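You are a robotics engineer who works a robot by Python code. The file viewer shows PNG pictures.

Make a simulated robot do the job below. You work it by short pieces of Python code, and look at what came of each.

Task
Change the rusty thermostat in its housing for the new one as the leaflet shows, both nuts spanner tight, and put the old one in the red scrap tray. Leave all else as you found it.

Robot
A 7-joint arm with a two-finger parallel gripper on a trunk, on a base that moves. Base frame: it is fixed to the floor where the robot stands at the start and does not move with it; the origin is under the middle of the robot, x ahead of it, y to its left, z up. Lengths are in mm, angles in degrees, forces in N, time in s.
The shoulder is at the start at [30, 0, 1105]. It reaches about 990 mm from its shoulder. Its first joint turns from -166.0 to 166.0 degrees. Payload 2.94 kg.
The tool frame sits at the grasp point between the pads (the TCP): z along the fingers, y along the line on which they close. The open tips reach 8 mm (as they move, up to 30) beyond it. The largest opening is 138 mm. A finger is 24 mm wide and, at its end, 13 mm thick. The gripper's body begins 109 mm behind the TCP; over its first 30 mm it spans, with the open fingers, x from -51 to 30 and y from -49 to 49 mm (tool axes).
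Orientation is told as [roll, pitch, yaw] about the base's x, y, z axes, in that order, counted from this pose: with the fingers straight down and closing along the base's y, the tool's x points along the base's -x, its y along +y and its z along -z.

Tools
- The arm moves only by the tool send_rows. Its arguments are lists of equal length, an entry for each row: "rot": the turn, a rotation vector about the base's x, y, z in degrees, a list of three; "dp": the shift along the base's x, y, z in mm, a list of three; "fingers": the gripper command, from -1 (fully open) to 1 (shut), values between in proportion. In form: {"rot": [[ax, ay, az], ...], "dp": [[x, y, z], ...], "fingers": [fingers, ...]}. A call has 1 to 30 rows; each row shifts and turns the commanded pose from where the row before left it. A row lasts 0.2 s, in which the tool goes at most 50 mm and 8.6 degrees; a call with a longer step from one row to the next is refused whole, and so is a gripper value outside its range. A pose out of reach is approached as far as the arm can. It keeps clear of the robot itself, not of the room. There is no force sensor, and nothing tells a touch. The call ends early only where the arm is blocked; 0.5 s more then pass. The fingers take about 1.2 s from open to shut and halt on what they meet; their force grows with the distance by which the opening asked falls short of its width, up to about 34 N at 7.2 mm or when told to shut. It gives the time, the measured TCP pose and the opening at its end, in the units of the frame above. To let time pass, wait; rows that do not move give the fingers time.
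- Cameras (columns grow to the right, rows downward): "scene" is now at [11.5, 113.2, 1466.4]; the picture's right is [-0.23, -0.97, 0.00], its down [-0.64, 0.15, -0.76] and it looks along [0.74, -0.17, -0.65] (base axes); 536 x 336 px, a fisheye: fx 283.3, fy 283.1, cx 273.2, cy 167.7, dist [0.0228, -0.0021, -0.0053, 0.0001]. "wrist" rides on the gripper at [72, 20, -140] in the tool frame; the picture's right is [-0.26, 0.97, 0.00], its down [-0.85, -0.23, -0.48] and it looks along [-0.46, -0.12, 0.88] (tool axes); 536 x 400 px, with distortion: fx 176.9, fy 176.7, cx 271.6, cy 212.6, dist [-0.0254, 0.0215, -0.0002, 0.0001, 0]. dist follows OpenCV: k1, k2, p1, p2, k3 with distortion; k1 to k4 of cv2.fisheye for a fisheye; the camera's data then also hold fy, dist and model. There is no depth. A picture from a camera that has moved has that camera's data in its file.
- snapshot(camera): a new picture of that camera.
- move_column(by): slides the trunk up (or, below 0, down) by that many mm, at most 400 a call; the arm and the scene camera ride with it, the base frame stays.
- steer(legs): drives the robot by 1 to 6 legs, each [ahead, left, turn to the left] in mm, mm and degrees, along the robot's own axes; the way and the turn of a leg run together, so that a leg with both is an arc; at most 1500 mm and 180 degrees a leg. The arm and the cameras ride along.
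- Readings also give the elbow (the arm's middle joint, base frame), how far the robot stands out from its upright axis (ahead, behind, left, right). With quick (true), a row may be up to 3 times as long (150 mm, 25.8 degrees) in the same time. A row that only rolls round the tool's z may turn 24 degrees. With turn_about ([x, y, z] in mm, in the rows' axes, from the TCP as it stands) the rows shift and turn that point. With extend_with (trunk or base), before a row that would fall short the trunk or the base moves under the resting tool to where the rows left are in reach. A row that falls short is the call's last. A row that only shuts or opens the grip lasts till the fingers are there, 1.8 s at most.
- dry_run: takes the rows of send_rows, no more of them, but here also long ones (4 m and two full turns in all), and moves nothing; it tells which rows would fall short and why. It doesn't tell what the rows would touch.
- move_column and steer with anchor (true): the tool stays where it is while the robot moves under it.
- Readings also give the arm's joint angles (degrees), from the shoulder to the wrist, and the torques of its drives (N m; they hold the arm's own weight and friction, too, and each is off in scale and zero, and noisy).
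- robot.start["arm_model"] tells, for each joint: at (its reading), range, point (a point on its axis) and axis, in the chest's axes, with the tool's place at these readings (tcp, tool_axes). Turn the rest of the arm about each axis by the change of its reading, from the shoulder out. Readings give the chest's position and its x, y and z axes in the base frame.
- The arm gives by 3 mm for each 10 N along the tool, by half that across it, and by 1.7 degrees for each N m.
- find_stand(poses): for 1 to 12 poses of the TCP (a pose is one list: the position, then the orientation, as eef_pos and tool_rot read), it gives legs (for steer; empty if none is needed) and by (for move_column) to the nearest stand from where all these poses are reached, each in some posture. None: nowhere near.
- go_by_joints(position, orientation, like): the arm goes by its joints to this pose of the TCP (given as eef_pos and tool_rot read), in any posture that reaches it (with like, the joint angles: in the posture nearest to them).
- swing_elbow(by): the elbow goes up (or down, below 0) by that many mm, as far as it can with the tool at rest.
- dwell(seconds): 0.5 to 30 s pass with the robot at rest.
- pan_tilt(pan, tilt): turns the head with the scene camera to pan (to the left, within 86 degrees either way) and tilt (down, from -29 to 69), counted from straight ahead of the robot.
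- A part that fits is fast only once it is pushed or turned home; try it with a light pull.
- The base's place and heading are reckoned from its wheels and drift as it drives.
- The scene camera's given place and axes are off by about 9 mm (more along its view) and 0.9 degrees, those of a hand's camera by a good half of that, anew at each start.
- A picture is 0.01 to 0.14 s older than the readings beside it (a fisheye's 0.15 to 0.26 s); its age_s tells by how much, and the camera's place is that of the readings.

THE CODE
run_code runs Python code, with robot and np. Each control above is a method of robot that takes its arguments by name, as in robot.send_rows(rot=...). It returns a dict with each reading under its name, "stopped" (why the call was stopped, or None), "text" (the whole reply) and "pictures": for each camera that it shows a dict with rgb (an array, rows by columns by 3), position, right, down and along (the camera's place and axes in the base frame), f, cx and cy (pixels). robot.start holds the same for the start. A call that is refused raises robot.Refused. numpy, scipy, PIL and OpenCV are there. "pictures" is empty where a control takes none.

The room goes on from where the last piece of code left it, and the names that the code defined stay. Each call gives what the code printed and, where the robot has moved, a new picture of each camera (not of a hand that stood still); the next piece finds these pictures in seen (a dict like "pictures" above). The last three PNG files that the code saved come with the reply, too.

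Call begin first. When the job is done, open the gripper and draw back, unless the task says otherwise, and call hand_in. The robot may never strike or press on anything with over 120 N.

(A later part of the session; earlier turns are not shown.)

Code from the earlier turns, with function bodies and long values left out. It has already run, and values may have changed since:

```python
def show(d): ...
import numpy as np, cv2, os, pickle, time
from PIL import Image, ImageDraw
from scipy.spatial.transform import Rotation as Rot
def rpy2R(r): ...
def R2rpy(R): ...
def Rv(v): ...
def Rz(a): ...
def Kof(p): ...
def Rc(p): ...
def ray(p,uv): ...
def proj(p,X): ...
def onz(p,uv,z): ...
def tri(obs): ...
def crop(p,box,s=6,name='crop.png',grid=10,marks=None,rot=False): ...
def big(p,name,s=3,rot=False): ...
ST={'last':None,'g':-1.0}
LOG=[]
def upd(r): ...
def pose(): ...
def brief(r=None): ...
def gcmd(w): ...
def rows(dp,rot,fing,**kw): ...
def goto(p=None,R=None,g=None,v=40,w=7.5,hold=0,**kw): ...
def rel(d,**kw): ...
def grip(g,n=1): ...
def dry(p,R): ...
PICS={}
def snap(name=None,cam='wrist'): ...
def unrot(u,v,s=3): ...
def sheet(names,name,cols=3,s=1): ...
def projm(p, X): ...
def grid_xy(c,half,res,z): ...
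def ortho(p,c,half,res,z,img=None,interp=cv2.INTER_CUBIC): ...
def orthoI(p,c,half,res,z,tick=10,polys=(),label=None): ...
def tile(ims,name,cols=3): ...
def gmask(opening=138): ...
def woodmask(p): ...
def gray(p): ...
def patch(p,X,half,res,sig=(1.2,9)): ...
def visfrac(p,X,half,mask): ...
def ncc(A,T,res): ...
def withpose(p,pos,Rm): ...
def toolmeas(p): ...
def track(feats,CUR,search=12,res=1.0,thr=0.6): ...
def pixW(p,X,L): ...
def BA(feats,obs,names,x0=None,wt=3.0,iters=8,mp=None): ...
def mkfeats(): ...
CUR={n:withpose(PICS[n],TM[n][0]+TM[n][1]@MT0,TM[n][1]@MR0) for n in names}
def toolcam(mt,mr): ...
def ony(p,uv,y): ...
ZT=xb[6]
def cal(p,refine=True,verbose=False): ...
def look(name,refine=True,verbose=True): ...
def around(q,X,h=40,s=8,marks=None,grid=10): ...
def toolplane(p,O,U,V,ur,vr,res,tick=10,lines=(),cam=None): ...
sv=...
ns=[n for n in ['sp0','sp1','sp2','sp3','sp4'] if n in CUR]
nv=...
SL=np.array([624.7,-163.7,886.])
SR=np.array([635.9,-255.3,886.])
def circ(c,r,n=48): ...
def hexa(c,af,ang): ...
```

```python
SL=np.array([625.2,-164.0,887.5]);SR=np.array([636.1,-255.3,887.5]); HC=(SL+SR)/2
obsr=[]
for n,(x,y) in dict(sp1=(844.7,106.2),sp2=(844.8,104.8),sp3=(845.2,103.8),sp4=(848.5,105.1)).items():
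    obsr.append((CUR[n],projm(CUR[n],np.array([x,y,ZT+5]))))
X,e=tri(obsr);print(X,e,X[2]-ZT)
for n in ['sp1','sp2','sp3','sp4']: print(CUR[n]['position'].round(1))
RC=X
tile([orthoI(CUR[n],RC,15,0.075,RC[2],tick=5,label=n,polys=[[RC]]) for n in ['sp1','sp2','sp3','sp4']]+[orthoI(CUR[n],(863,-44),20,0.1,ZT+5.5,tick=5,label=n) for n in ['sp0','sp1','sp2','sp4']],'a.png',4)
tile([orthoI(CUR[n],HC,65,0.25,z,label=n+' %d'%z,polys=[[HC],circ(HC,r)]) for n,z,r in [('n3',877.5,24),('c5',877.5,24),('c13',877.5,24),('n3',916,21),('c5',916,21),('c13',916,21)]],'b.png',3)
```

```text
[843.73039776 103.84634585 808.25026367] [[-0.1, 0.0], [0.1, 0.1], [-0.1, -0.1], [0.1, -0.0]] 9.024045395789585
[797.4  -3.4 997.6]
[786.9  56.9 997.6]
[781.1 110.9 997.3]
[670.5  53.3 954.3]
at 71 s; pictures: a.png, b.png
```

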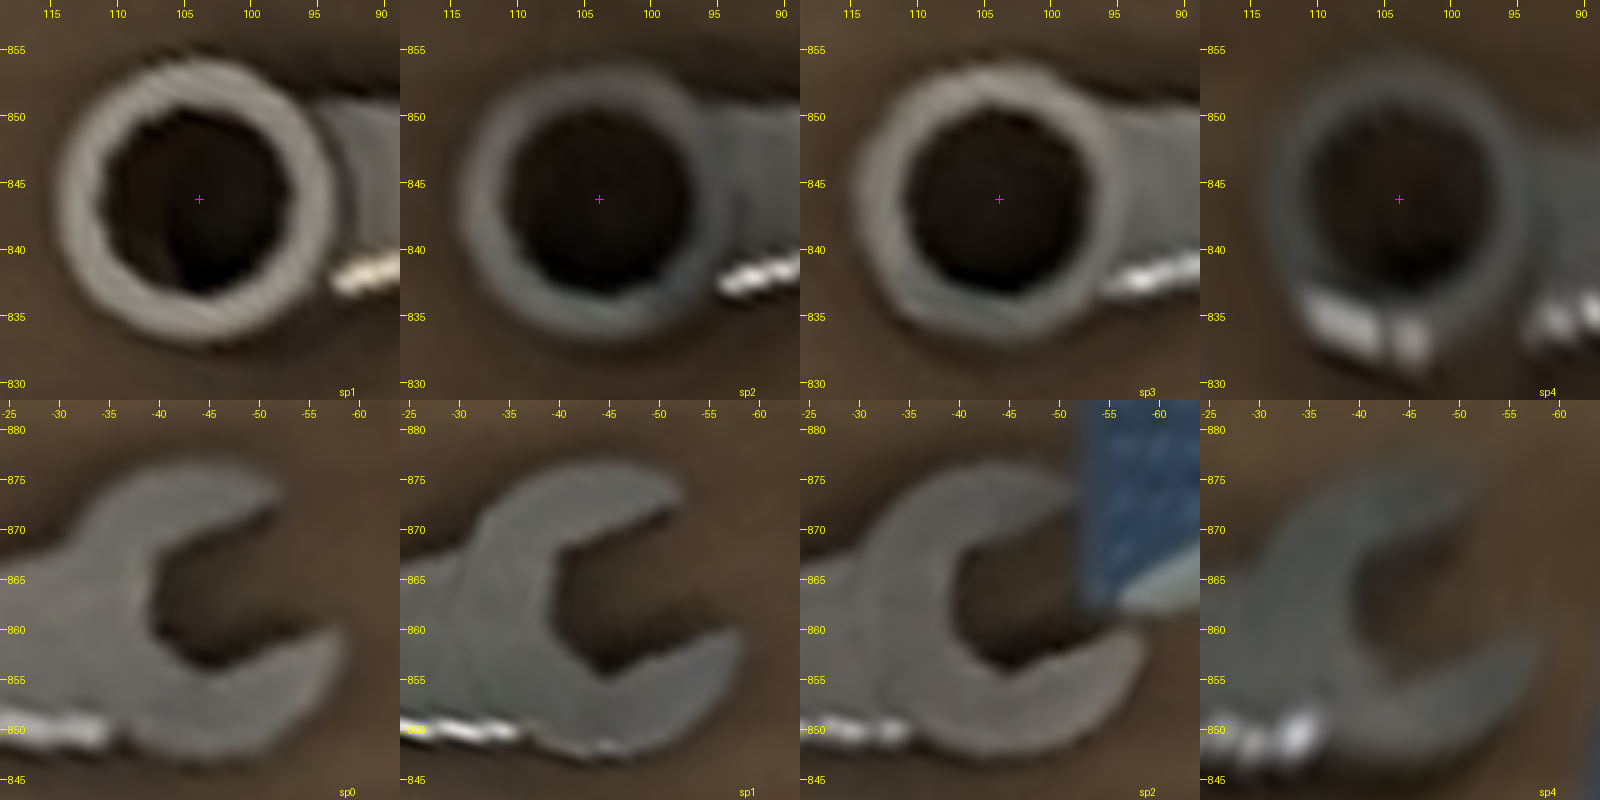

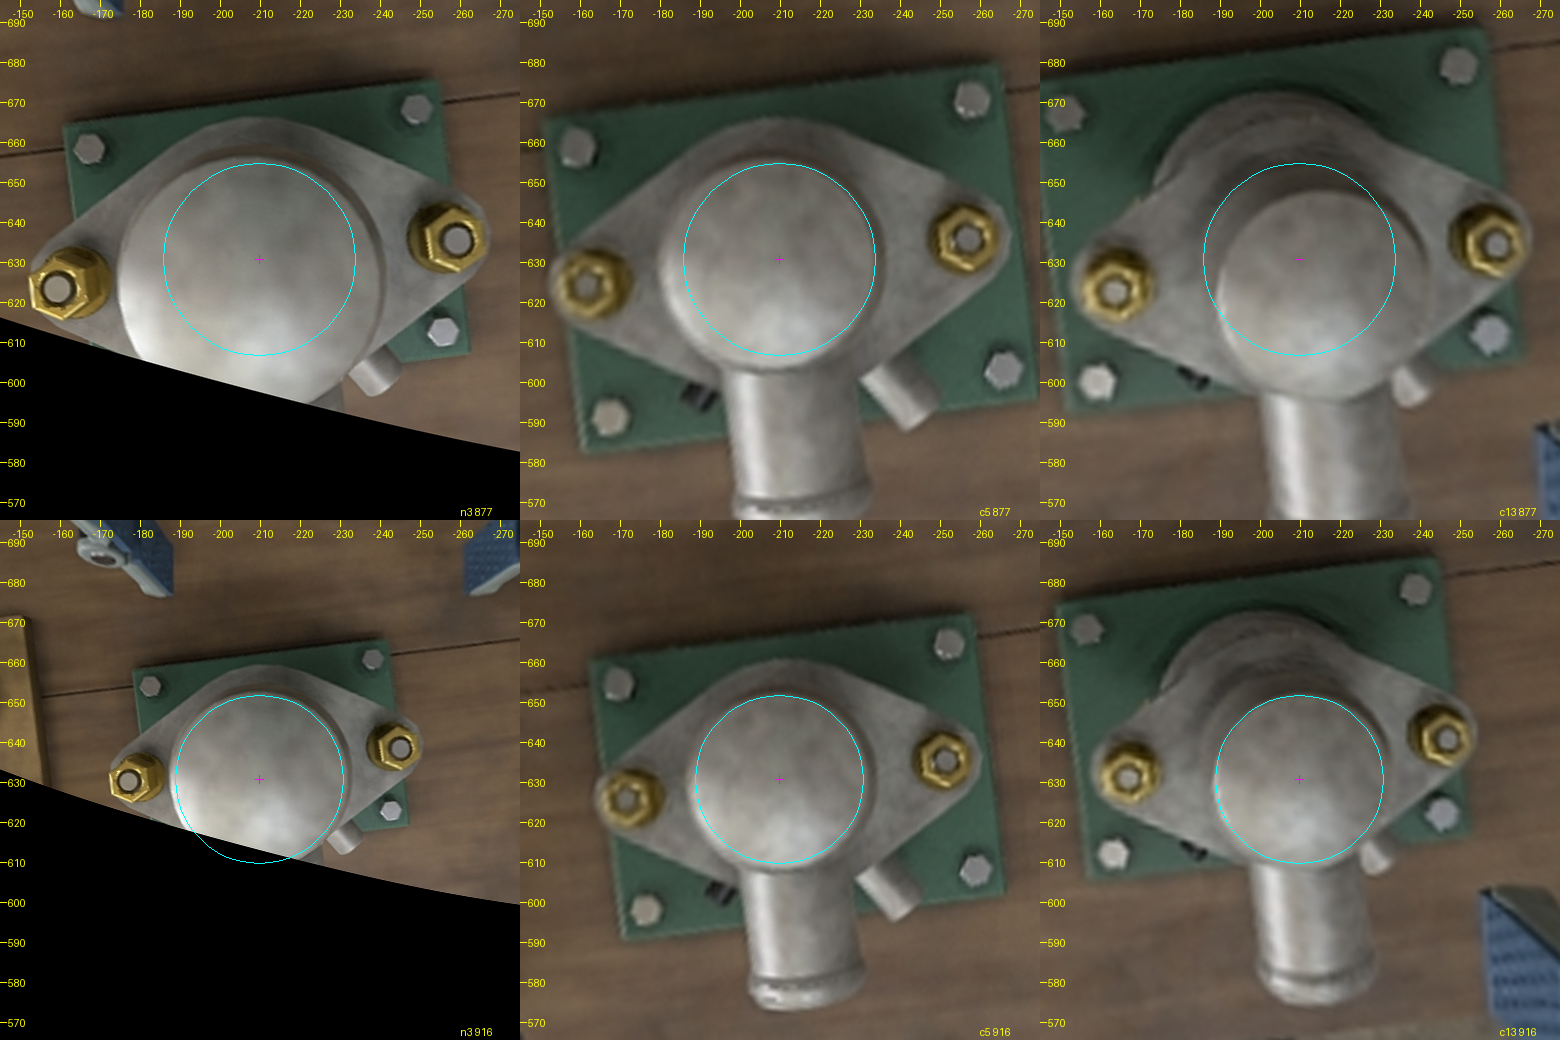

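```python
def samp(q,X,img=None):
    uv=projm(q,X).astype(np.float32); 
    g=q['rgb'].astype(np.float32).mean(2) if img is None else img
    return cv2.remap(g,uv[...,0],uv[...,1],cv2.INTER_CUBIC)
def polar(q,c,rs,n=360,img=None):
    a=np.radians(np.arange(n)*360/n)
    X=np.stack([c[0]+rs[:,None]*np.cos(a),c[1]+rs[:,None]*np.sin(a),np.full((len(rs),n),c[2])],-1)
    return samp(q,X,img),a
def edge_r(q,c,r0,r1,sign,img=None,n=360):
    rs=np.arange(r0,r1,0.05); P,a=polar(q,c,rs,n,img); G=np.clip(sign*np.gradient(P,axis=0),0,None)**2
    return (G*rs[:,None]).sum(0)/(G.sum(0)+1e-9),a,G.sum(0)
for n in ['sp0','sp1','sp2','sp3']:
    r,a,w=edge_r(CUR[n],RC,5.5,8.8,1)
    A=np.c_[np.ones_like(a),np.cos(a),np.sin(a),np.cos(12*a),np.sin(12*a),np.cos(6*a),np.sin(6*a)]
    k=np.linalg.lstsq(A,r,rcond=None)[0]
    print(n,k[:3].round(2),'amp12',np.hypot(*k[3:5]).round(3),'phase',(np.degrees(np.arctan2(k[4],k[3]))/12%30).round(1),'amp6',np.hypot(*k[5:7]).round(3))
# handle edges
for n in ['sp1','sp2']:
    out=[]
    for y in [85,70,50,30,10,-5,-20]:
        xs=np.arange(830,880,0.05); X=np.c_[xs,np.full_like(xs,y),np.full_like(xs,ZT+5.5)]
        P=np.mean([samp(CUR[n],(X+[0,dy,0])[None],CUR[n]['rgb'][...,2].astype(np.float32))[0] for dy in np.arange(-2,2.1,.5)],0)
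        th=np.median(P[:40])+20; i=np.where(P>th)[0]; out.append((y,xs[i[0]].round(1),xs[i[-1]].round(1),((xs[i[0]]+xs[i[-1]])/2).round(2),(xs[i[-1]]-xs[i[0]]).round(1)))
    print(np.array(out))
```

```text
sp0 [7.11 0.08 0.05] amp12 0.036 phase 3.8 amp6 0.029
sp1 [ 7.21 -0.11  0.32] amp12 0.083 phase 6.8 amp6 0.011
sp2 [ 7.19 -0.08  0.04] amp12 0.073 phase 6.0 amp6 0.014
sp3 [ 7.14 -0.08  0.12] amp12 0.047 phase 5.3 amp6 0.051
[[ 85.   839.2  852.1  845.67  12.8 ]
 [ 70.   841.   879.9  860.47  38.9 ]
 [ 50.   843.   855.6  849.35  12.6 ]
 [ 30.   845.1  858.1  851.6   13.  ]
 [ 10.   846.9  860.6  853.77  13.7 ]
 [ -5.   848.2  862.3  855.3   14.1 ]
 [-20.   831.9  879.9  855.92  48.  ]]
[[ 85.   839.4  852.   845.7   12.6 ]
 [ 70.   840.9  853.6  847.27  12.6 ]
 [ 50.   843.1  855.7  849.4   12.6 ]
 [ 30.   844.9  858.2  851.57  13.3 ]
 [ 10.   846.7  860.7  853.72  13.9 ]
 [ -5.   848.2  862.2  855.22  14.  ]
 [-20.   832.2  865.5  848.87  33.2 ]]
at 71 s; pictures: none, as the robot has not moved
```

```python
lib7=r'''
def rverr(R,Rt): return np.degrees(Rot.from_matrix(Rt@R.T).as_rotvec())
def servo(p,R,tol=0.35,rtol=0.15,it=5,gain=0.9,name='sv',axes=(1,1,1),verbose=True,first=True):
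    p=np.array(p,float); R=rpy2R(R) if np.array(R).shape==(3,) else R
    if first: goto(p+ST.get('op',0),Rv(ST.get('or',[0,0,0]))@R,hold=1)
    for i in range(it+1):
        q=look(name,verbose=False); e=(p-q['t'])*np.array(axes); er=rverr(q['R'],R)
        if verbose: print('  servo',i,'n',q['n'],e.round(2),er.round(2))
        if (np.abs(e).max()<tol and np.abs(er).max()<rtol) or i==it: break
        goto(ST['cp']+gain*e,Rv(gain*er)@ST['cR'],hold=1)
    ST['op']=ST['cp']-q['t']; ST['or']=rverr(q['R'],ST['cR'])
    return q
'''
open('lib7.py','w').write(lib7); exec(lib7)
goto([770,-260,900],[0,0,0]); goto([800,-100,920],[0,0,-40]); goto([820,-10,880],[0,0,-83.94],g=gcmd(13))
q=servo([820,-5,ZT+34],[0,0,-83.94])
for k in range(9):
    rel([0,0,-1],hold=1); q=look('t',verbose=False); print(k,(ST['cp']-ST['op']-[0,0,ZT]).round(2),(q['t']-[0,0,ZT]).round(2),ST['last']['joint torques'],q['open'])
    if q['t'][2]-(ST['cp']-ST['op'])[2]>2.8: break
rel([0,0,15])
```

```text
servo 0 n 21 [ 1.9   2.85 -1.44] [ 0.1  -0.23  0.06]
  servo 1 n 20 [ 0.36 -0.09 -0.11] [ 0.13 -0.22  0.06]
  servo 2 n 17 [-0.56 -0.01 -0.11] [-0.33 -0.    0.08]
  servo 3 n 20 [ 0.14 -0.37 -0.27] [0.29 0.25 0.08]
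  servo 4 n 19 [-0.62 -0.78  0.93] [ 0.26 -0.29  0.11]
  servo 5 n 19 [-0.37  0.18  1.28] [-0.35  0.03  0.05]
0 [820.37  -5.18  31.72] [820.26  -5.06  31.74] [0.14, -20.42, -4.47, -6.8, 0.09, -0.42, 0.0] 12.8
1 [820.37  -5.18  30.72] [820.32  -5.08  31.73] [-0.03, -20.68, -3.77, -6.63, 0.07, -0.33, -0.12] 12.8
2 [820.37  -5.18  29.72] [820.5   -5.16  30.95] [0.06, -20.36, -4.0, -7.05, 0.01, -0.24, -0.02] 12.8
3 [820.37  -5.18  28.72] [820.5   -5.17  29.72] [0.19, -19.78, -4.32, -6.77, 0.09, -0.4, -0.01] 12.8
4 [820.37  -5.18  27.72] [820.55  -5.17  29.69] [0.22, -18.97, -3.92, -6.47, 0.0, -0.32, -0.02] 12.8
5 [820.37  -5.18  26.72] [820.55  -5.22  29.65] [0.38, -18.17, -3.71, -5.84, 0.06, -0.31, 0.03] 12.8
at 83 s; pictures: scene, wrist
```

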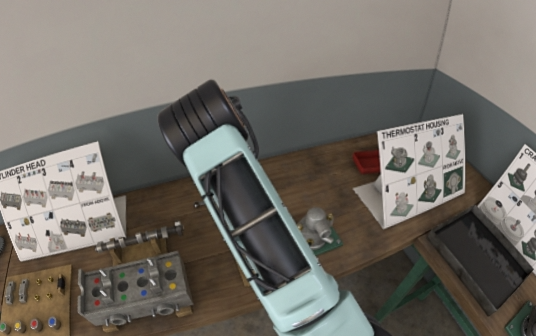

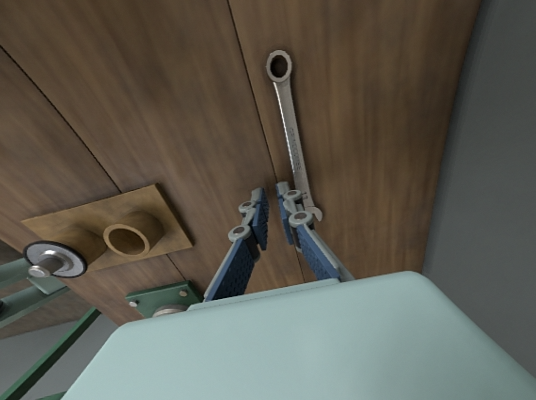

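```python
SPY=-83.94
goto(np.array([854.0,-0.6,ZT+48])+ST['op'],g=gcmd(24))
q=servo([854.0,-0.6,ZT+38],[0,0,SPY],tol=0.5,rtol=1,it=3,first=False) if False else None
goto(np.array([854.0,-0.6,ZT+38])+ST['op'],rpy2R([0,0,SPY]),hold=1)
def pservo(p,tol=0.4,it=4,gain=0.9,name='sv',axes=(1,1,1),pt=(0,0,0),verbose=True):
    p=np.array(p,float)
    for i in range(it+1):
        q=look(name,verbose=False); e=(p-q['t']-q['R']@np.array(pt,float))*np.array(axes)
        if verbose: print('  pservo',i,'n',q['n'],e.round(2),R2rpy(q['R']).round(2))
        if np.abs(e).max()<tol or i==it: break
        rel(gain*e,hold=1)
    ST['op']=ST['cp']-q['t']
    return q
q=pservo([854.8,-0.55,ZT+38],pt=(0,0.8,0),tol=0.5)
Image.fromarray(q['rgb']).crop((200,20,380,280)).resize((720,1040),Image.BICUBIC).save('a.png')
```

```text
pservo 0 n 15 [-0.18 -0.79  0.09] [ -0.14  -0.17 -83.91]
  pservo 1 n 16 [0.28 0.52 0.01] [ -0.03  -0.18 -83.88]
  pservo 2 n 16 [0.3  0.48 0.04] [ -0.05  -0.19 -83.87]
at 86 s; pictures: scene, wrist, a.png
```

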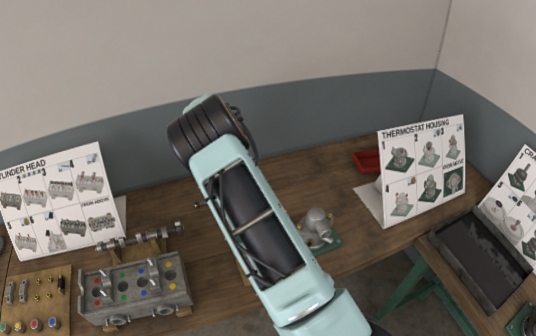

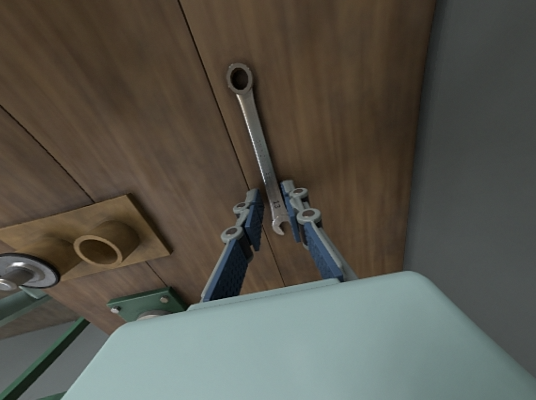

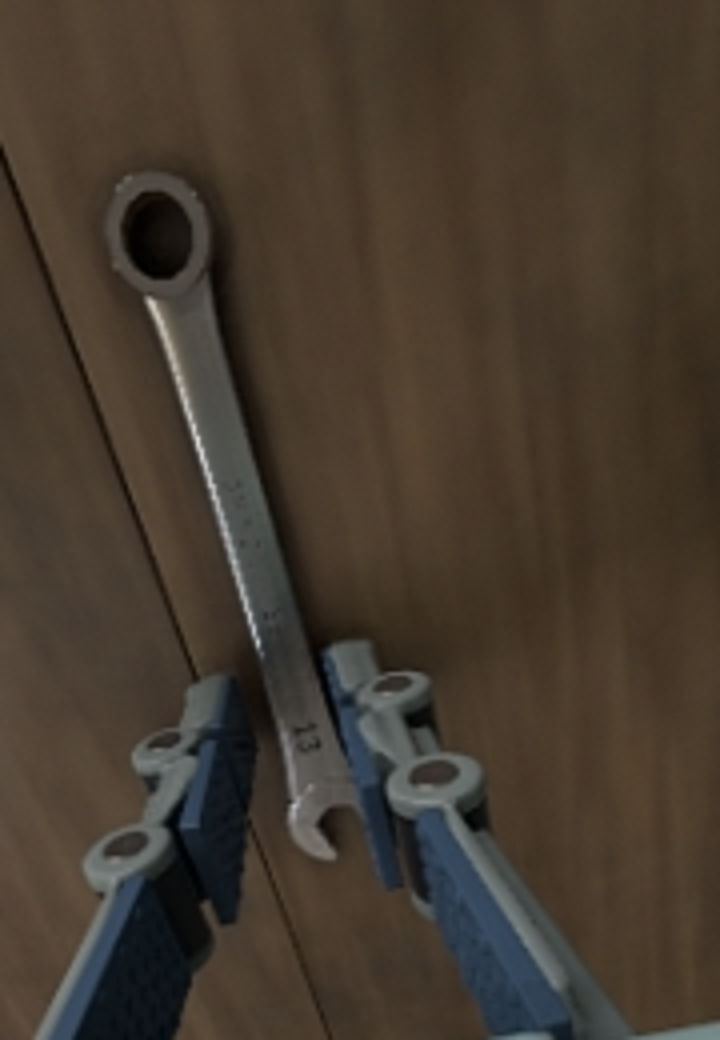

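```python
rel([0,0,-8.2],v=4,hold=1); q=look('pre'); 
grip(1); q=look('grasp'); brief()
SPG=dict(t=q['t'].copy(),R=q['R'].copy())
ringT=q['R'].T@(RC-q['t']); print('ring in tool',ringT)
rel([0,0,30],v=8,hold=2); q=look('lift'); brief()
def ringview(n,z=None,c=None): 
    z=ringT[2] if z is None else z; c=ringT if c is None else c
    return toolplane(PICS[n],[0,0,z],[0,1,0],[-1,0,0],(-22,22),(-125,-80),0.085,tick=5,lines=[circ((c[1],-c[0]),7.2),circ((c[1],-c[0]),10.5)])
tile([ringview(n) for n in ['pre','grasp','lift']],'a.png')
```

```text
pre n 15 tcp [853.93  -1.27 829.8 ] rpy [ -0.05  -0.13 -83.92] err [-0.88 -2.05  0.31] [-0.13  0.04  0.02] open 24.1
grasp n 16 tcp [853.89  -1.22 829.73] rpy [ -0.06  -0.13 -83.93] err [-0.92 -2.    0.24] [-0.13  0.04  0.01] open 15.1
t 87.7 pos [853.6, -0.7, 830.2] rot [0.0, -0.2, -83.9] open 15.1 q [-23.0, 61.0, -28.8, 66.4, 29.1, 59.4, 76.3] tq [0.17, -22.09, -3.87, -7.47, 0.05, -0.33, -0.02] chest 1106.6  
ring in tool [105.59799991   1.02785338  21.24792687]
lift n 22 tcp [854.85  -0.54 859.09] rpy [ -0.12  -0.15 -83.91] err [ 0.04 -1.32 -0.4 ] [-0.16  0.1   0.03] open 15.1
t 89.0 pos [855.9, -0.1, 858.2] rot [0.0, -0.2, -83.9] open 15.1 q [-23.3, 58.6, -29.5, 65.9, 28.1, 62.2, 76.9] tq [0.45, -22.32, -4.2, -7.71, 0.05, -0.2, -0.03] chest 1106.6
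at 89 s; pictures: scene, wrist, a.png
```

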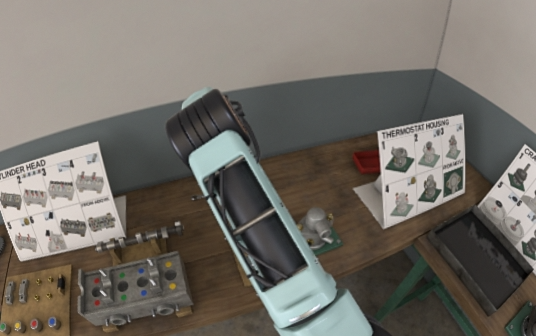

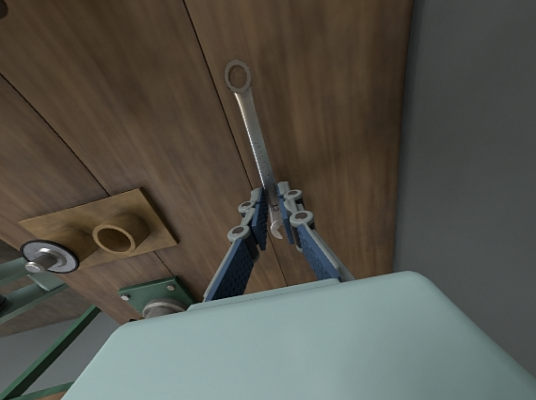

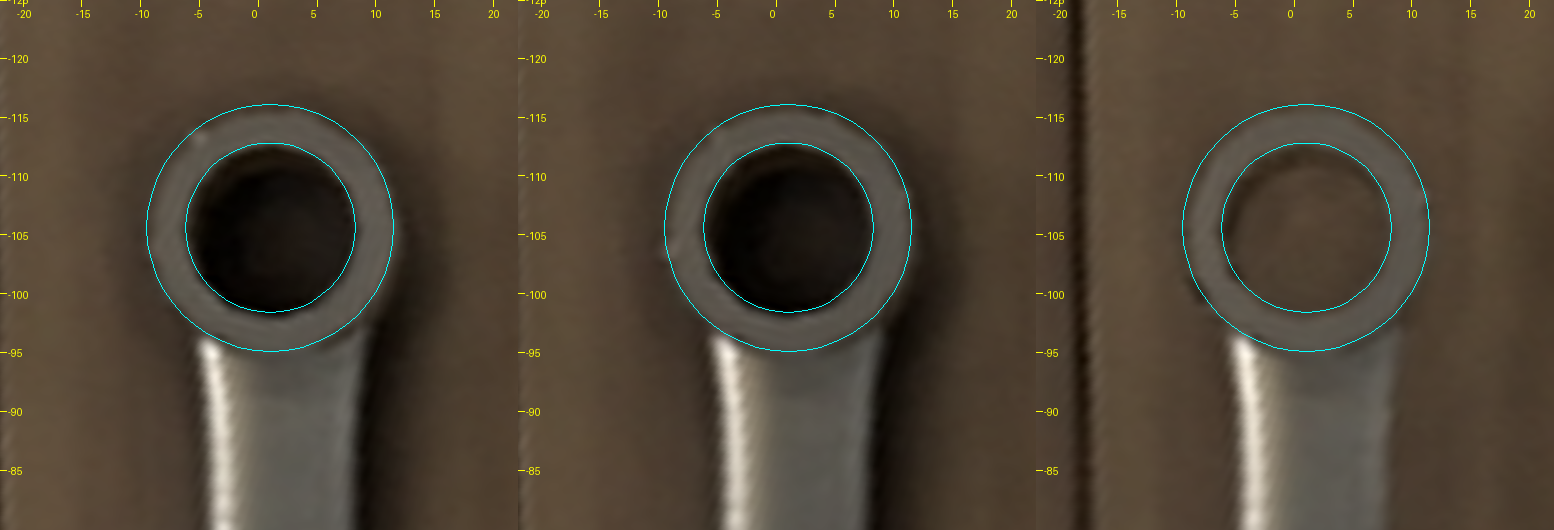

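```python
ringT=np.array([105.4,1.0,21.25]); ringB=ringT+[0,0,9]
goto([850,-20,965]); goto([780,-120,965],[0,0,7])
R=rpy2R([0,0,7]); goto(SL+[0,0,20]-R@ringB+[1,2,0],R,hold=1)
q=pservo(SL+[0,0,20],pt=ringB,tol=1.0)
rel([0,0,-16],v=8,hold=1)
q=pservo(SL+[0,0,4],pt=ringB,tol=0.3,it=5)
def nutview(q,S,z=None,lab=None,h=16,res=0.06):
    z=S[2] if z is None else z
    rb=q['t']+q['R']@ringB; rt=q['t']+q['R']@ringT
    c=q['position']; f=lambda P:(c+(P-c)*(z-c[2])/(P[:,2:]-c[2]))
    return orthoI(q,S,h,res,z,tick=5,label=lab,polys=[[S],f(np.c_[circ(rt,7.2),np.full(49,rt[2])])])
tile([nutview(q,SL),ringview('sv')],'a.png',2); brief()
```

```text
pservo 0 n 77 [-0.27 -0.6   0.02] [-0.09 -0.1   6.79]
  pservo 0 n 73 [-0.3  -0.26  0.03] [-0.08 -0.13  6.78]
  pservo 1 n 74 [-0.3  -0.38 -0.22] [-0.08 -0.1   6.79]
  pservo 2 n 73 [0.34 0.14 0.21] [-0.06 -0.12  6.77]
  pservo 3 n 72 [ 0.26 -0.15  0.26] [-0.09 -0.09  6.78]
t 96.5 pos [729.6, -151.3, 921.7] rot [-0.1, -0.2, 6.8] open 15.1 q [-3.7, 32.1, -14.5, 99.1, 9.9, 49.9, -21.8] tq [0.22, -16.91, -2.15, -7.39, 0.06, -0.27, -0.02] chest 1106.3
at 97 s; pictures: scene, wrist, a.png
```

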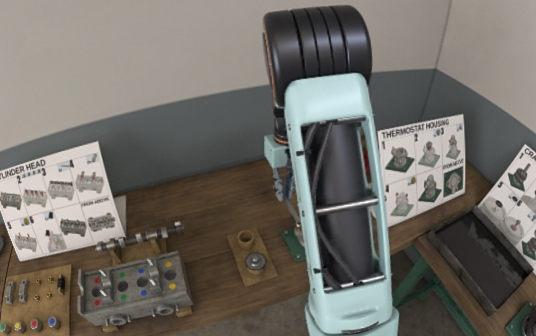

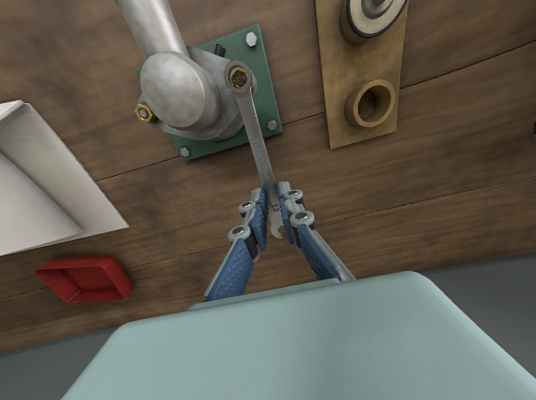

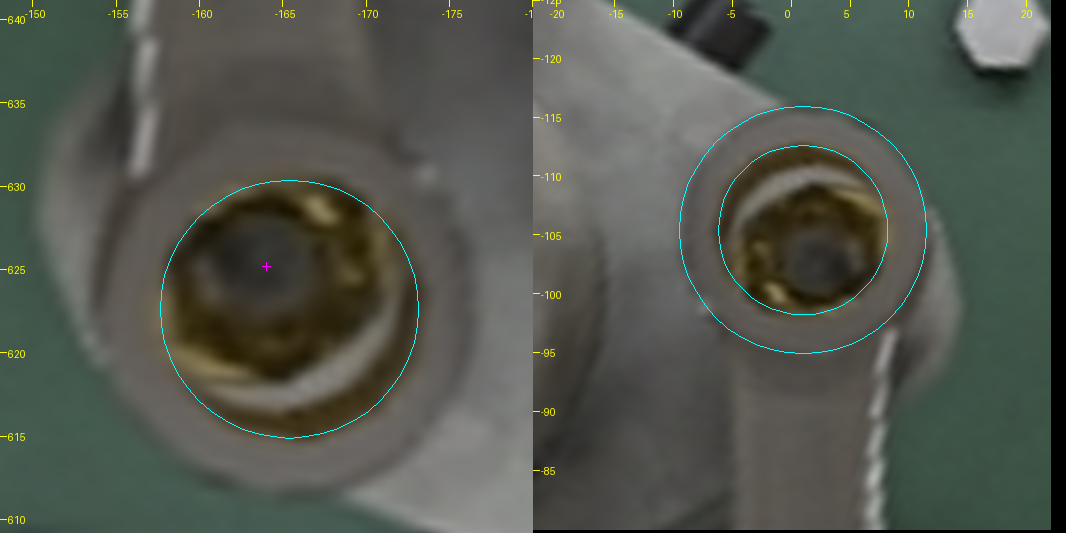

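```python
ims=[];ims2=[]
for k,dz in enumerate([-3,-2,-2,-2]):
    rel([0,0,dz],hold=1); q=look('d%d'%k,verbose=False); rb=q['t']+q['R']@ringB
    print(k,(rb-SL).round(2),(q['t']-ST['cp']+ST['op']).round(2),ST['last']['joint torques'],q['open'])
    ims.append(nutview(q,SL,res=0.08)); ims2.append(ringview('d%d'%k).resize((400,410)))
tile(ims+ims2,'a.png',4)
```

```text
0 [-0.49 -1.12  1.38] [-0.22 -1.28  0.62] [-0.15, -16.86, -1.93, -6.99, 0.02, -0.33, 0.02] 15.1
1 [-0.14  0.17 -0.53] [0.14 0.03 0.66] [-0.26, -17.05, -1.83, -7.13, 0.13, -0.39, -0.04] 15.1
2 [-0.08 -0.19 -2.24] [ 0.23 -0.41  0.88] [0.36, -17.46, -1.79, -7.02, 0.0, -0.26, 0.0] 15.1
3 [-0.1  -0.26 -4.09] [ 0.16 -0.45  1.21] [-0.05, -16.6, -1.94, -7.3, 0.07, -0.4, -0.06] 15.1
at 99 s; pictures: scene, wrist, a.png
```

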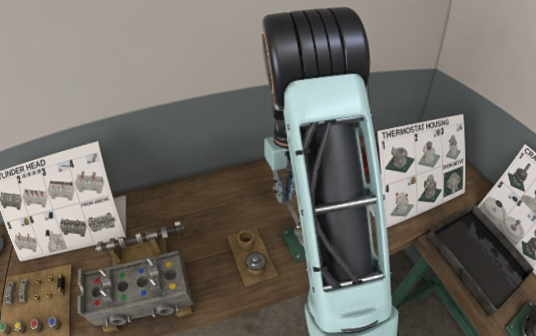

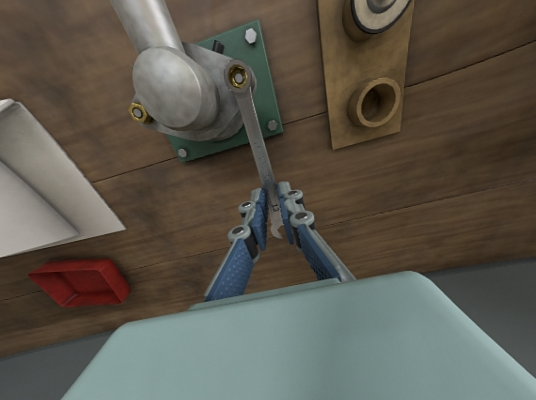

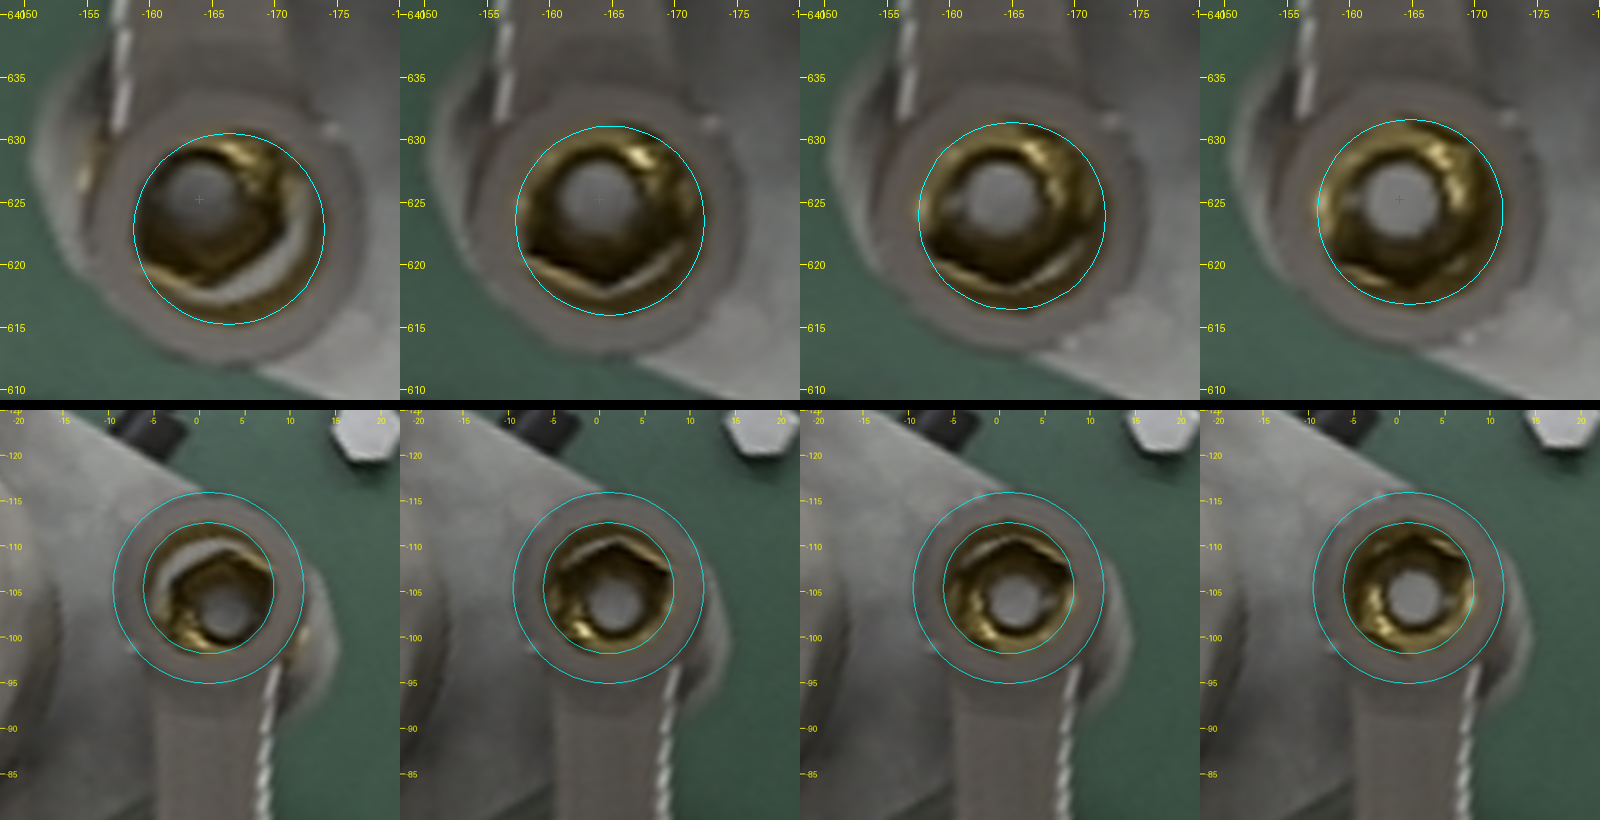

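```python
lib8=r'''
AM=robot.start['arm_model']
def upd(r):
    ST['last']=r; LOG.append((r['t'],np.array(r['joint angles']),np.array(r['joint torques']),ST.get('free',False))); return r
def fk(qj):
    Rr=np.eye(3);t=np.zeros(3);P=[];A=[];RR=[]
    for i in range(7):
        p=Rr@np.array(AM['point'][i])+t; a=Rr@np.array(AM['axis'][i]); a/=np.linalg.norm(a); P.append(p);A.append(a)
        Q=Rv(a*(qj[i]-AM['at'][i])); Rr=Q@Rr; t=Q@(t-p)+p; RR.append(Rr)
    return np.array(P),np.array(A),RR,Rr@np.array(AM['tcp'])+t
def jac(qj,off=(0,0,0)):
    P,A,RR,tcp=fk(qj); return np.c_[np.cross(A,(tcp+np.array(off)-P)/1000),A]
def turn(c,ang,dz=0,w=3,hold=1,g=None,v=40):
    # turn the commanded pose about the vertical through c (command frame)
    p0=ST['cp'].copy(); c=np.array(c,float); rad=np.linalg.norm((p0-c)[:2])
    n=int(max(1,np.ceil(abs(ang)/w),np.ceil(rad*np.radians(abs(ang))/v))); P=[c+Rz(ang*k/n)@(p0-c)+[0,0,dz*k/n] for k in range(n+1)]
    ST['cp']=P[-1]; ST['cR']=Rz(ang)@ST['cR']; g=ST['g'] if g is None else g
    return rows(list(np.diff(P,axis=0))+[np.zeros(3)]*hold,[[0,0,ang/n]]*n+[np.zeros(3)]*hold,[g]*(n+hold))
'''
open('lib8.py','w').write(lib8); exec(lib8)
rel([0,0,-2.5],hold=1); q=look('d4',verbose=False); print((q['t']+q['R']@ringB-SL).round(2)); brief()
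PIV=ST['cp']+ST['cR']@ringB; tq0=np.array(ST['last']['joint torques'])
def spanstat(q,S):
    l=ST['last']; tq=np.array(l['joint torques']); J=jac(l['joint angles'])
    d=q['t']-S; d[2]=0; L=np.linalg.norm(d); tn=np.cross([0,0,1],d/L)
    Mz=-tq[6]; Ft=(tq[0]-J[0,5]*Mz)/(J[0,:3]@tn)
    print('cmd yaw %.1f act %.2f pos-ang %.2f ring off'%(R2rpy(ST['cR'])[2],R2rpy(q['R'])[2],np.degrees(np.arctan2(d[1],d[0]))),(q['t']+q['R']@ringB-S).round(2),'lag %.2f'%((ST['cp']-ST['op']-q['t'])@tn),'tq',tq,'Ft %.1f T %.2f'%(Ft,Ft*L/1000+Mz),'open',q['open'])
ims=[nutview(q,SL,res=0.08)];ims2=[ringview('d4').resize((400,410))]
for k in range(3):
    turn(PIV,3,hold=2); q=look('e%d'%k,verbose=False); spanstat(q,SL)
    ims.append(nutview(q,SL,res=0.08)); ims2.append(ringview('e%d'%k).resize((400,410)))
tile(ims+ims2,'a.png',4)
```

```text
[ 0.2  -0.17 -7.07]
t 99.3 pos [730.8, -151.6, 911.1] rot [-0.1, -0.2, 6.7] open 15.1 q [-3.5, 33.2, -14.2, 99.4, 10.2, 48.6, -22.0] tq [0.44, -16.73, -1.74, -7.63, 0.02, -0.32, 0.01] chest 1106.3  
cmd yaw 10.0 act 9.77 pos-ang 9.09 ring off [ 0.1  -0.27 -7.54] lag 0.52 tq [  0.24 -17.19  -2.35  -6.96  -0.4   -0.47  -0.22] Ft -0.9 T 0.12 open 15.1
cmd yaw 13.0 act 12.51 pos-ang 11.71 ring off [ 0.2  -0.48 -7.55] lag 1.23 tq [  0.5  -15.73  -1.82  -6.98  -0.05  -0.15  -0.24] Ft -1.5 T 0.08 open 15.1
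cmd yaw 16.0 act 15.98 pos-ang 15.18 ring off [ 0.21 -0.7  -6.53] lag 0.37 tq [ -0.02 -16.77  -1.37  -7.89   0.11  -0.19  -0.11] Ft -0.2 T 0.09 open 15.1
at 101 s; pictures: scene, wrist, a.png
```

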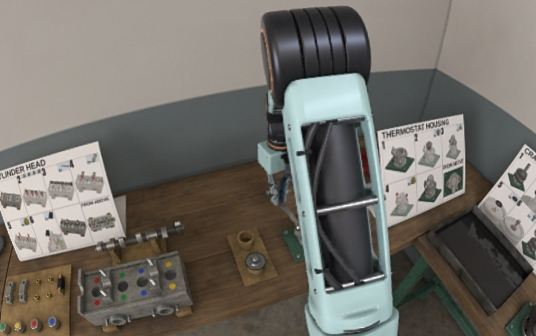

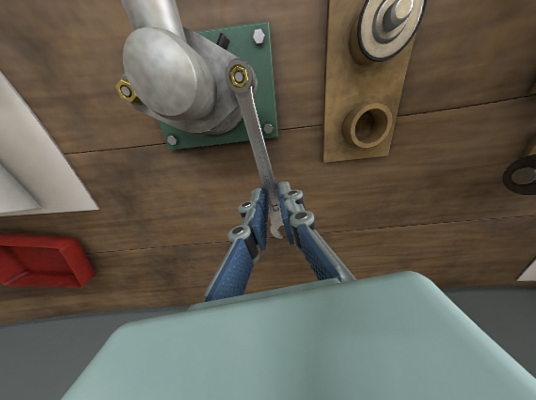

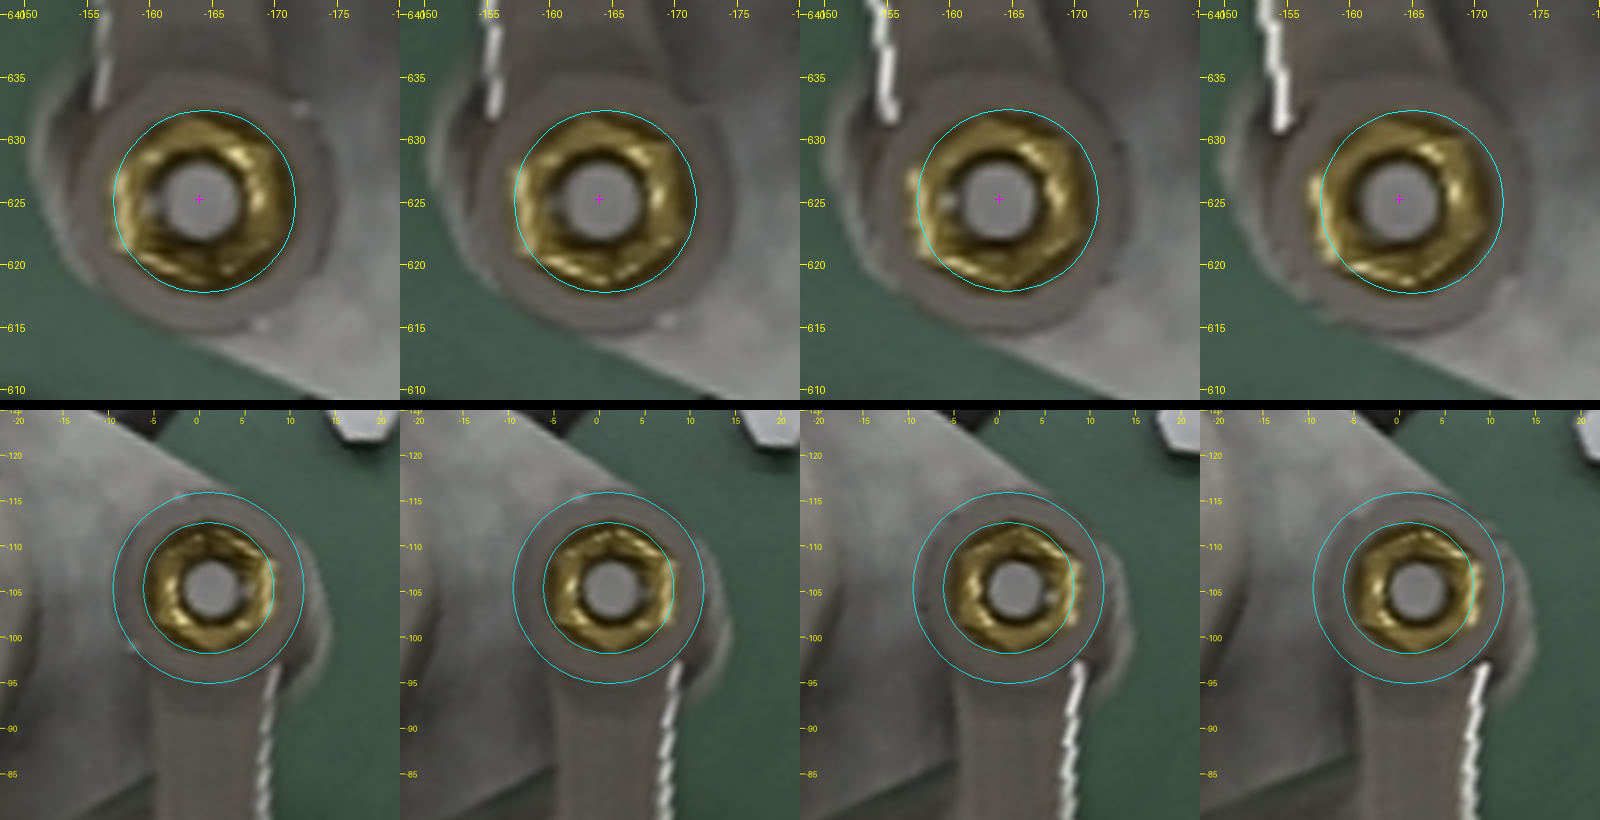

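```python
ims=[];ims2=[]
for k in range(4):
    turn(PIV,3,hold=2); q=look('e%d'%k,verbose=False); spanstat(q,SL)
    ims.append(nutview(q,SL,res=0.08)); ims2.append(ringview('e%d'%k).resize((400,410)))
tile(ims+ims2,'a.png',4)
```

```text
cmd yaw 19.0 act 19.09 pos-ang 18.15 ring off [ 0.24 -0.7  -6.65] lag 0.45 tq [  0.23 -15.94  -0.95  -5.36   0.05   0.24  -0.22] Ft -1.0 T 0.12 open 15.1
cmd yaw 22.0 act 21.93 pos-ang 21.09 ring off [ 0.22 -0.57 -6.99] lag 0.59 tq [  0.84 -15.02  -1.17  -5.5   -0.1    0.68  -0.11] Ft -2.1 T -0.11 open 15.1
cmd yaw 25.0 act 25.11 pos-ang 24.44 ring off [ 0.09 -0.21 -6.92] lag -0.04 tq [  0.97 -15.64  -2.78  -4.78  -0.47   0.52  -0.08] Ft -2.4 T -0.17 open 15.1
cmd yaw 28.0 act 28.06 pos-ang 27.39 ring off [ 0.07 -0.24 -7.23] lag 0.06 tq [ -0.2  -15.91  -1.68  -5.4   -0.11   0.46  -0.04] Ft 0.4 T 0.08 open 15.1
at 105 s; pictures: scene, wrist, a.png
```

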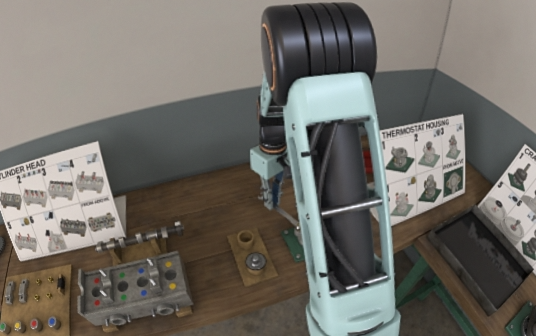

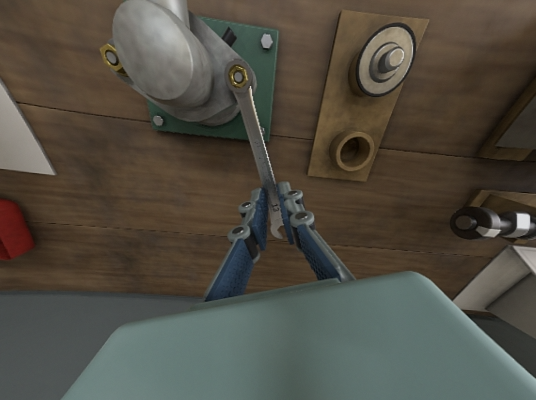

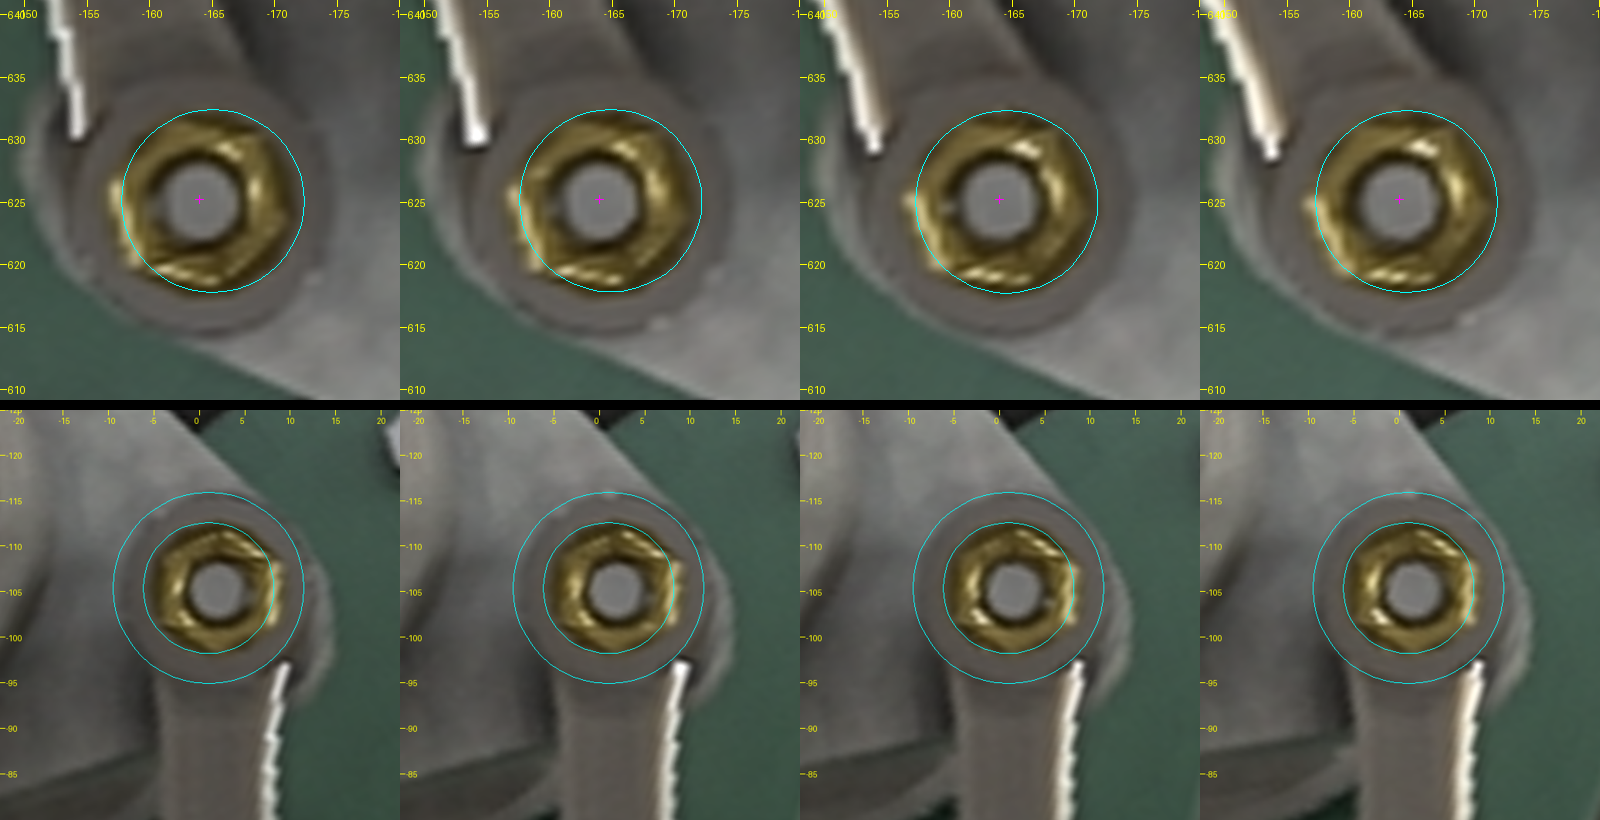

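```python
ims=[];ims2=[]
for k,a in enumerate([8,8,8,-4]):
    turn(PIV,a,hold=2); q=look('e%d'%k,verbose=False); spanstat(q,SL)
    if k in(2,3): ims.append(nutview(q,SL,res=0.08)); ims2.append(ringview('e%d'%k).resize((400,410)))
for k in range(2):
    rel([0,0,7],v=3,hold=1); q=look('u%d'%k,verbose=False); spanstat(q,SL)
    ims.append(nutview(q,SL,res=0.08)); ims2.append(ringview('u%d'%k).resize((400,410)))
tile(ims+ims2,'a.png',4)
```

```text
cmd yaw 36.0 act 36.18 pos-ang 35.53 ring off [-0.04 -0.21 -7.67] lag -0.15 tq [  0.68 -14.67  -1.62  -5.68  -0.28   0.79  -0.05] Ft -1.9 T -0.15 open 15.1
cmd yaw 44.0 act 44.16 pos-ang 43.75 ring off [-0.18  0.08 -7.38] lag -0.49 tq [  0.55 -15.13  -1.04  -6.59  -0.08   0.23   0.04] Ft -1.5 T -0.20 open 15.1
cmd yaw 52.0 act 52.14 pos-ang 51.71 ring off [-0.26  0.03 -7.18] lag -0.39 tq [  0.8  -14.42  -1.32  -6.23  -0.06   0.31   0.01] Ft -2.7 T -0.30 open 15.1
cmd yaw 48.0 act 48.38 pos-ang 48.05 ring off [-0.48  0.11 -7.5 ] lag -1.03 tq [  0.6  -15.88  -1.34  -5.96  -0.16  -0.02  -0.01] Ft -1.9 T -0.19 open 15.1
cmd yaw 48.0 act 47.95 pos-ang 47.89 ring off [-0.8   0.32 -0.56] lag -0.73 tq [  0.26 -15.72  -1.3   -6.69  -0.18   0.02   0.  ] Ft -0.8 T -0.09 open 15.1
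cmd yaw 48.0 act 47.78 pos-ang 47.53 ring off [-0.83 -0.22  5.93] lag -0.08 tq [  0.74 -15.74  -1.87  -7.49  -0.49   0.07  -0.04] Ft -2.5 T -0.22 open 15.1
at 111 s; pictures: scene, wrist, a.png
```

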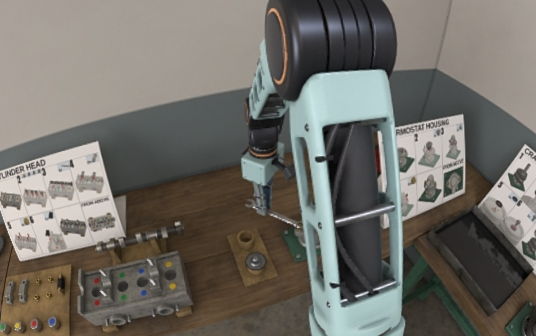

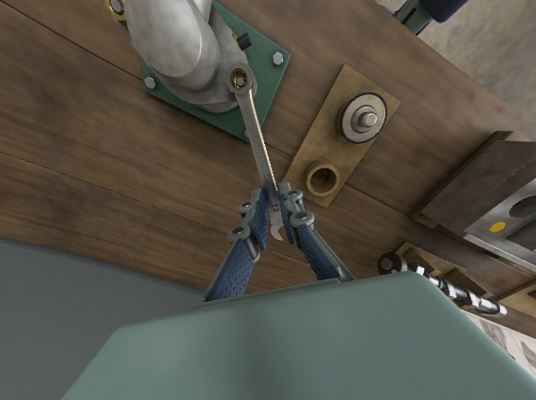

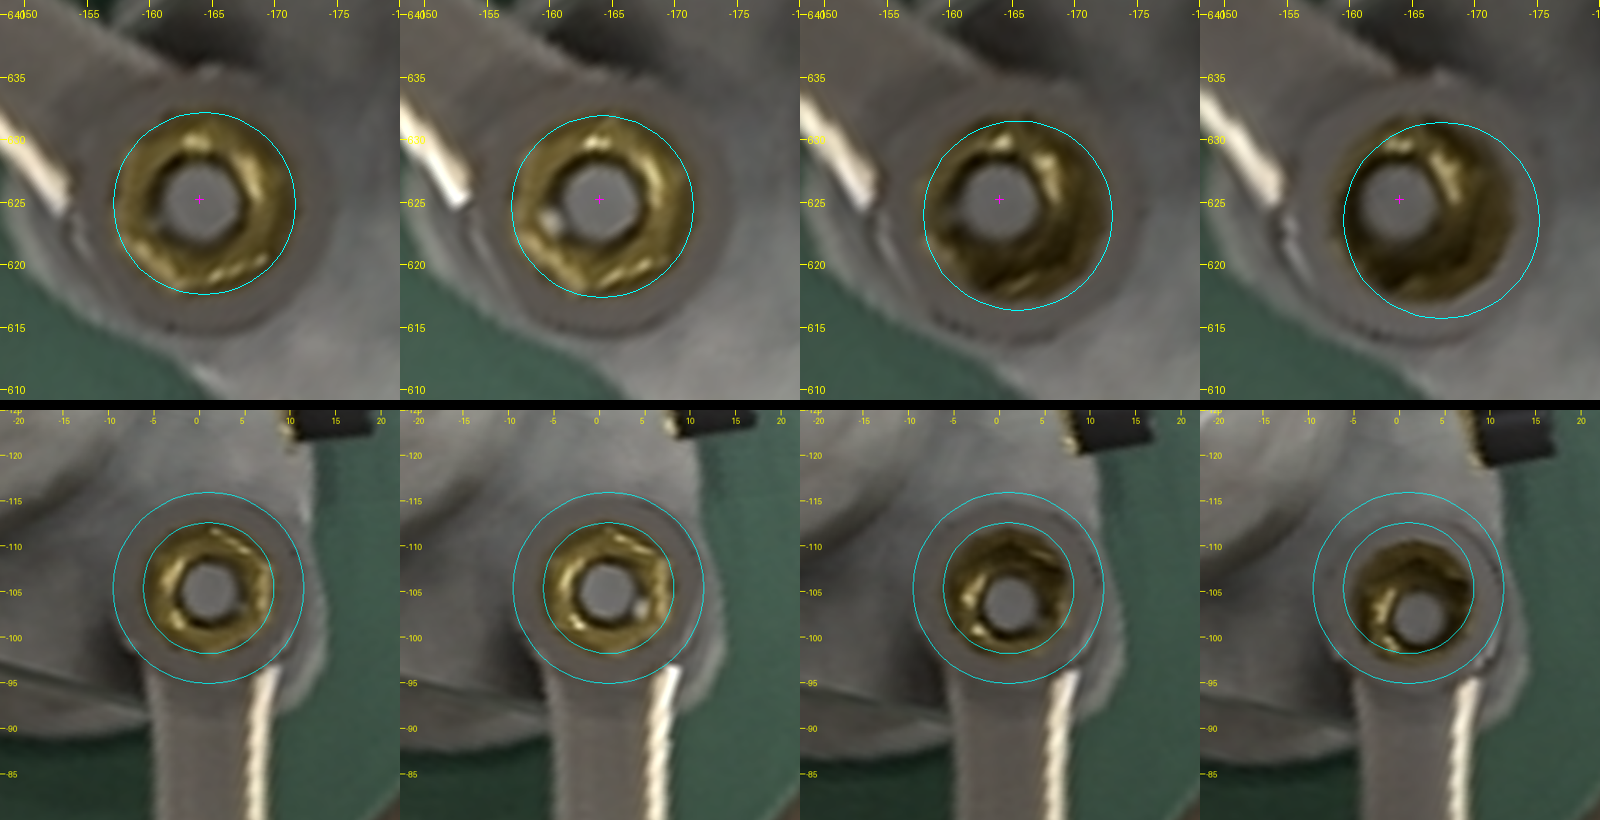

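```python
rel([0.7,0,-7],v=3,hold=1); q=look('u2',verbose=False); spanstat(q,SL)
ims=[nutview(q,SL,res=0.08)];ims2=[ringview('u2').resize((400,410))]
rel([0,0,-6.5],v=3,hold=1); q=look('u3',verbose=False); spanstat(q,SL)
ims.append(nutview(q,SL,res=0.08)); ims2.append(ringview('u3').resize((400,410)))
tile(ims+ims2,'a.png',2)
s=snap('s3','scene'); crop(s,(240,175,320,245),10,'b.png')
```

```text
cmd yaw 48.0 act 47.85 pos-ang 47.51 ring off [-0.45 -0.05 -1.1 ] lag -0.56 tq [  0.54 -15.83  -0.73  -7.16  -0.15  -0.27  -0.07] Ft -1.9 T -0.13 open 15.1
cmd yaw 48.0 act 47.85 pos-ang 47.51 ring off [-0.4   0.   -6.97] lag -0.56 tq [  0.12 -15.45  -0.74  -6.72  -0.04  -0.47  -0.06] Ft -0.6 T 0.00 open 15.1
at 113 s; pictures: scene, wrist, a.png, b.png
```

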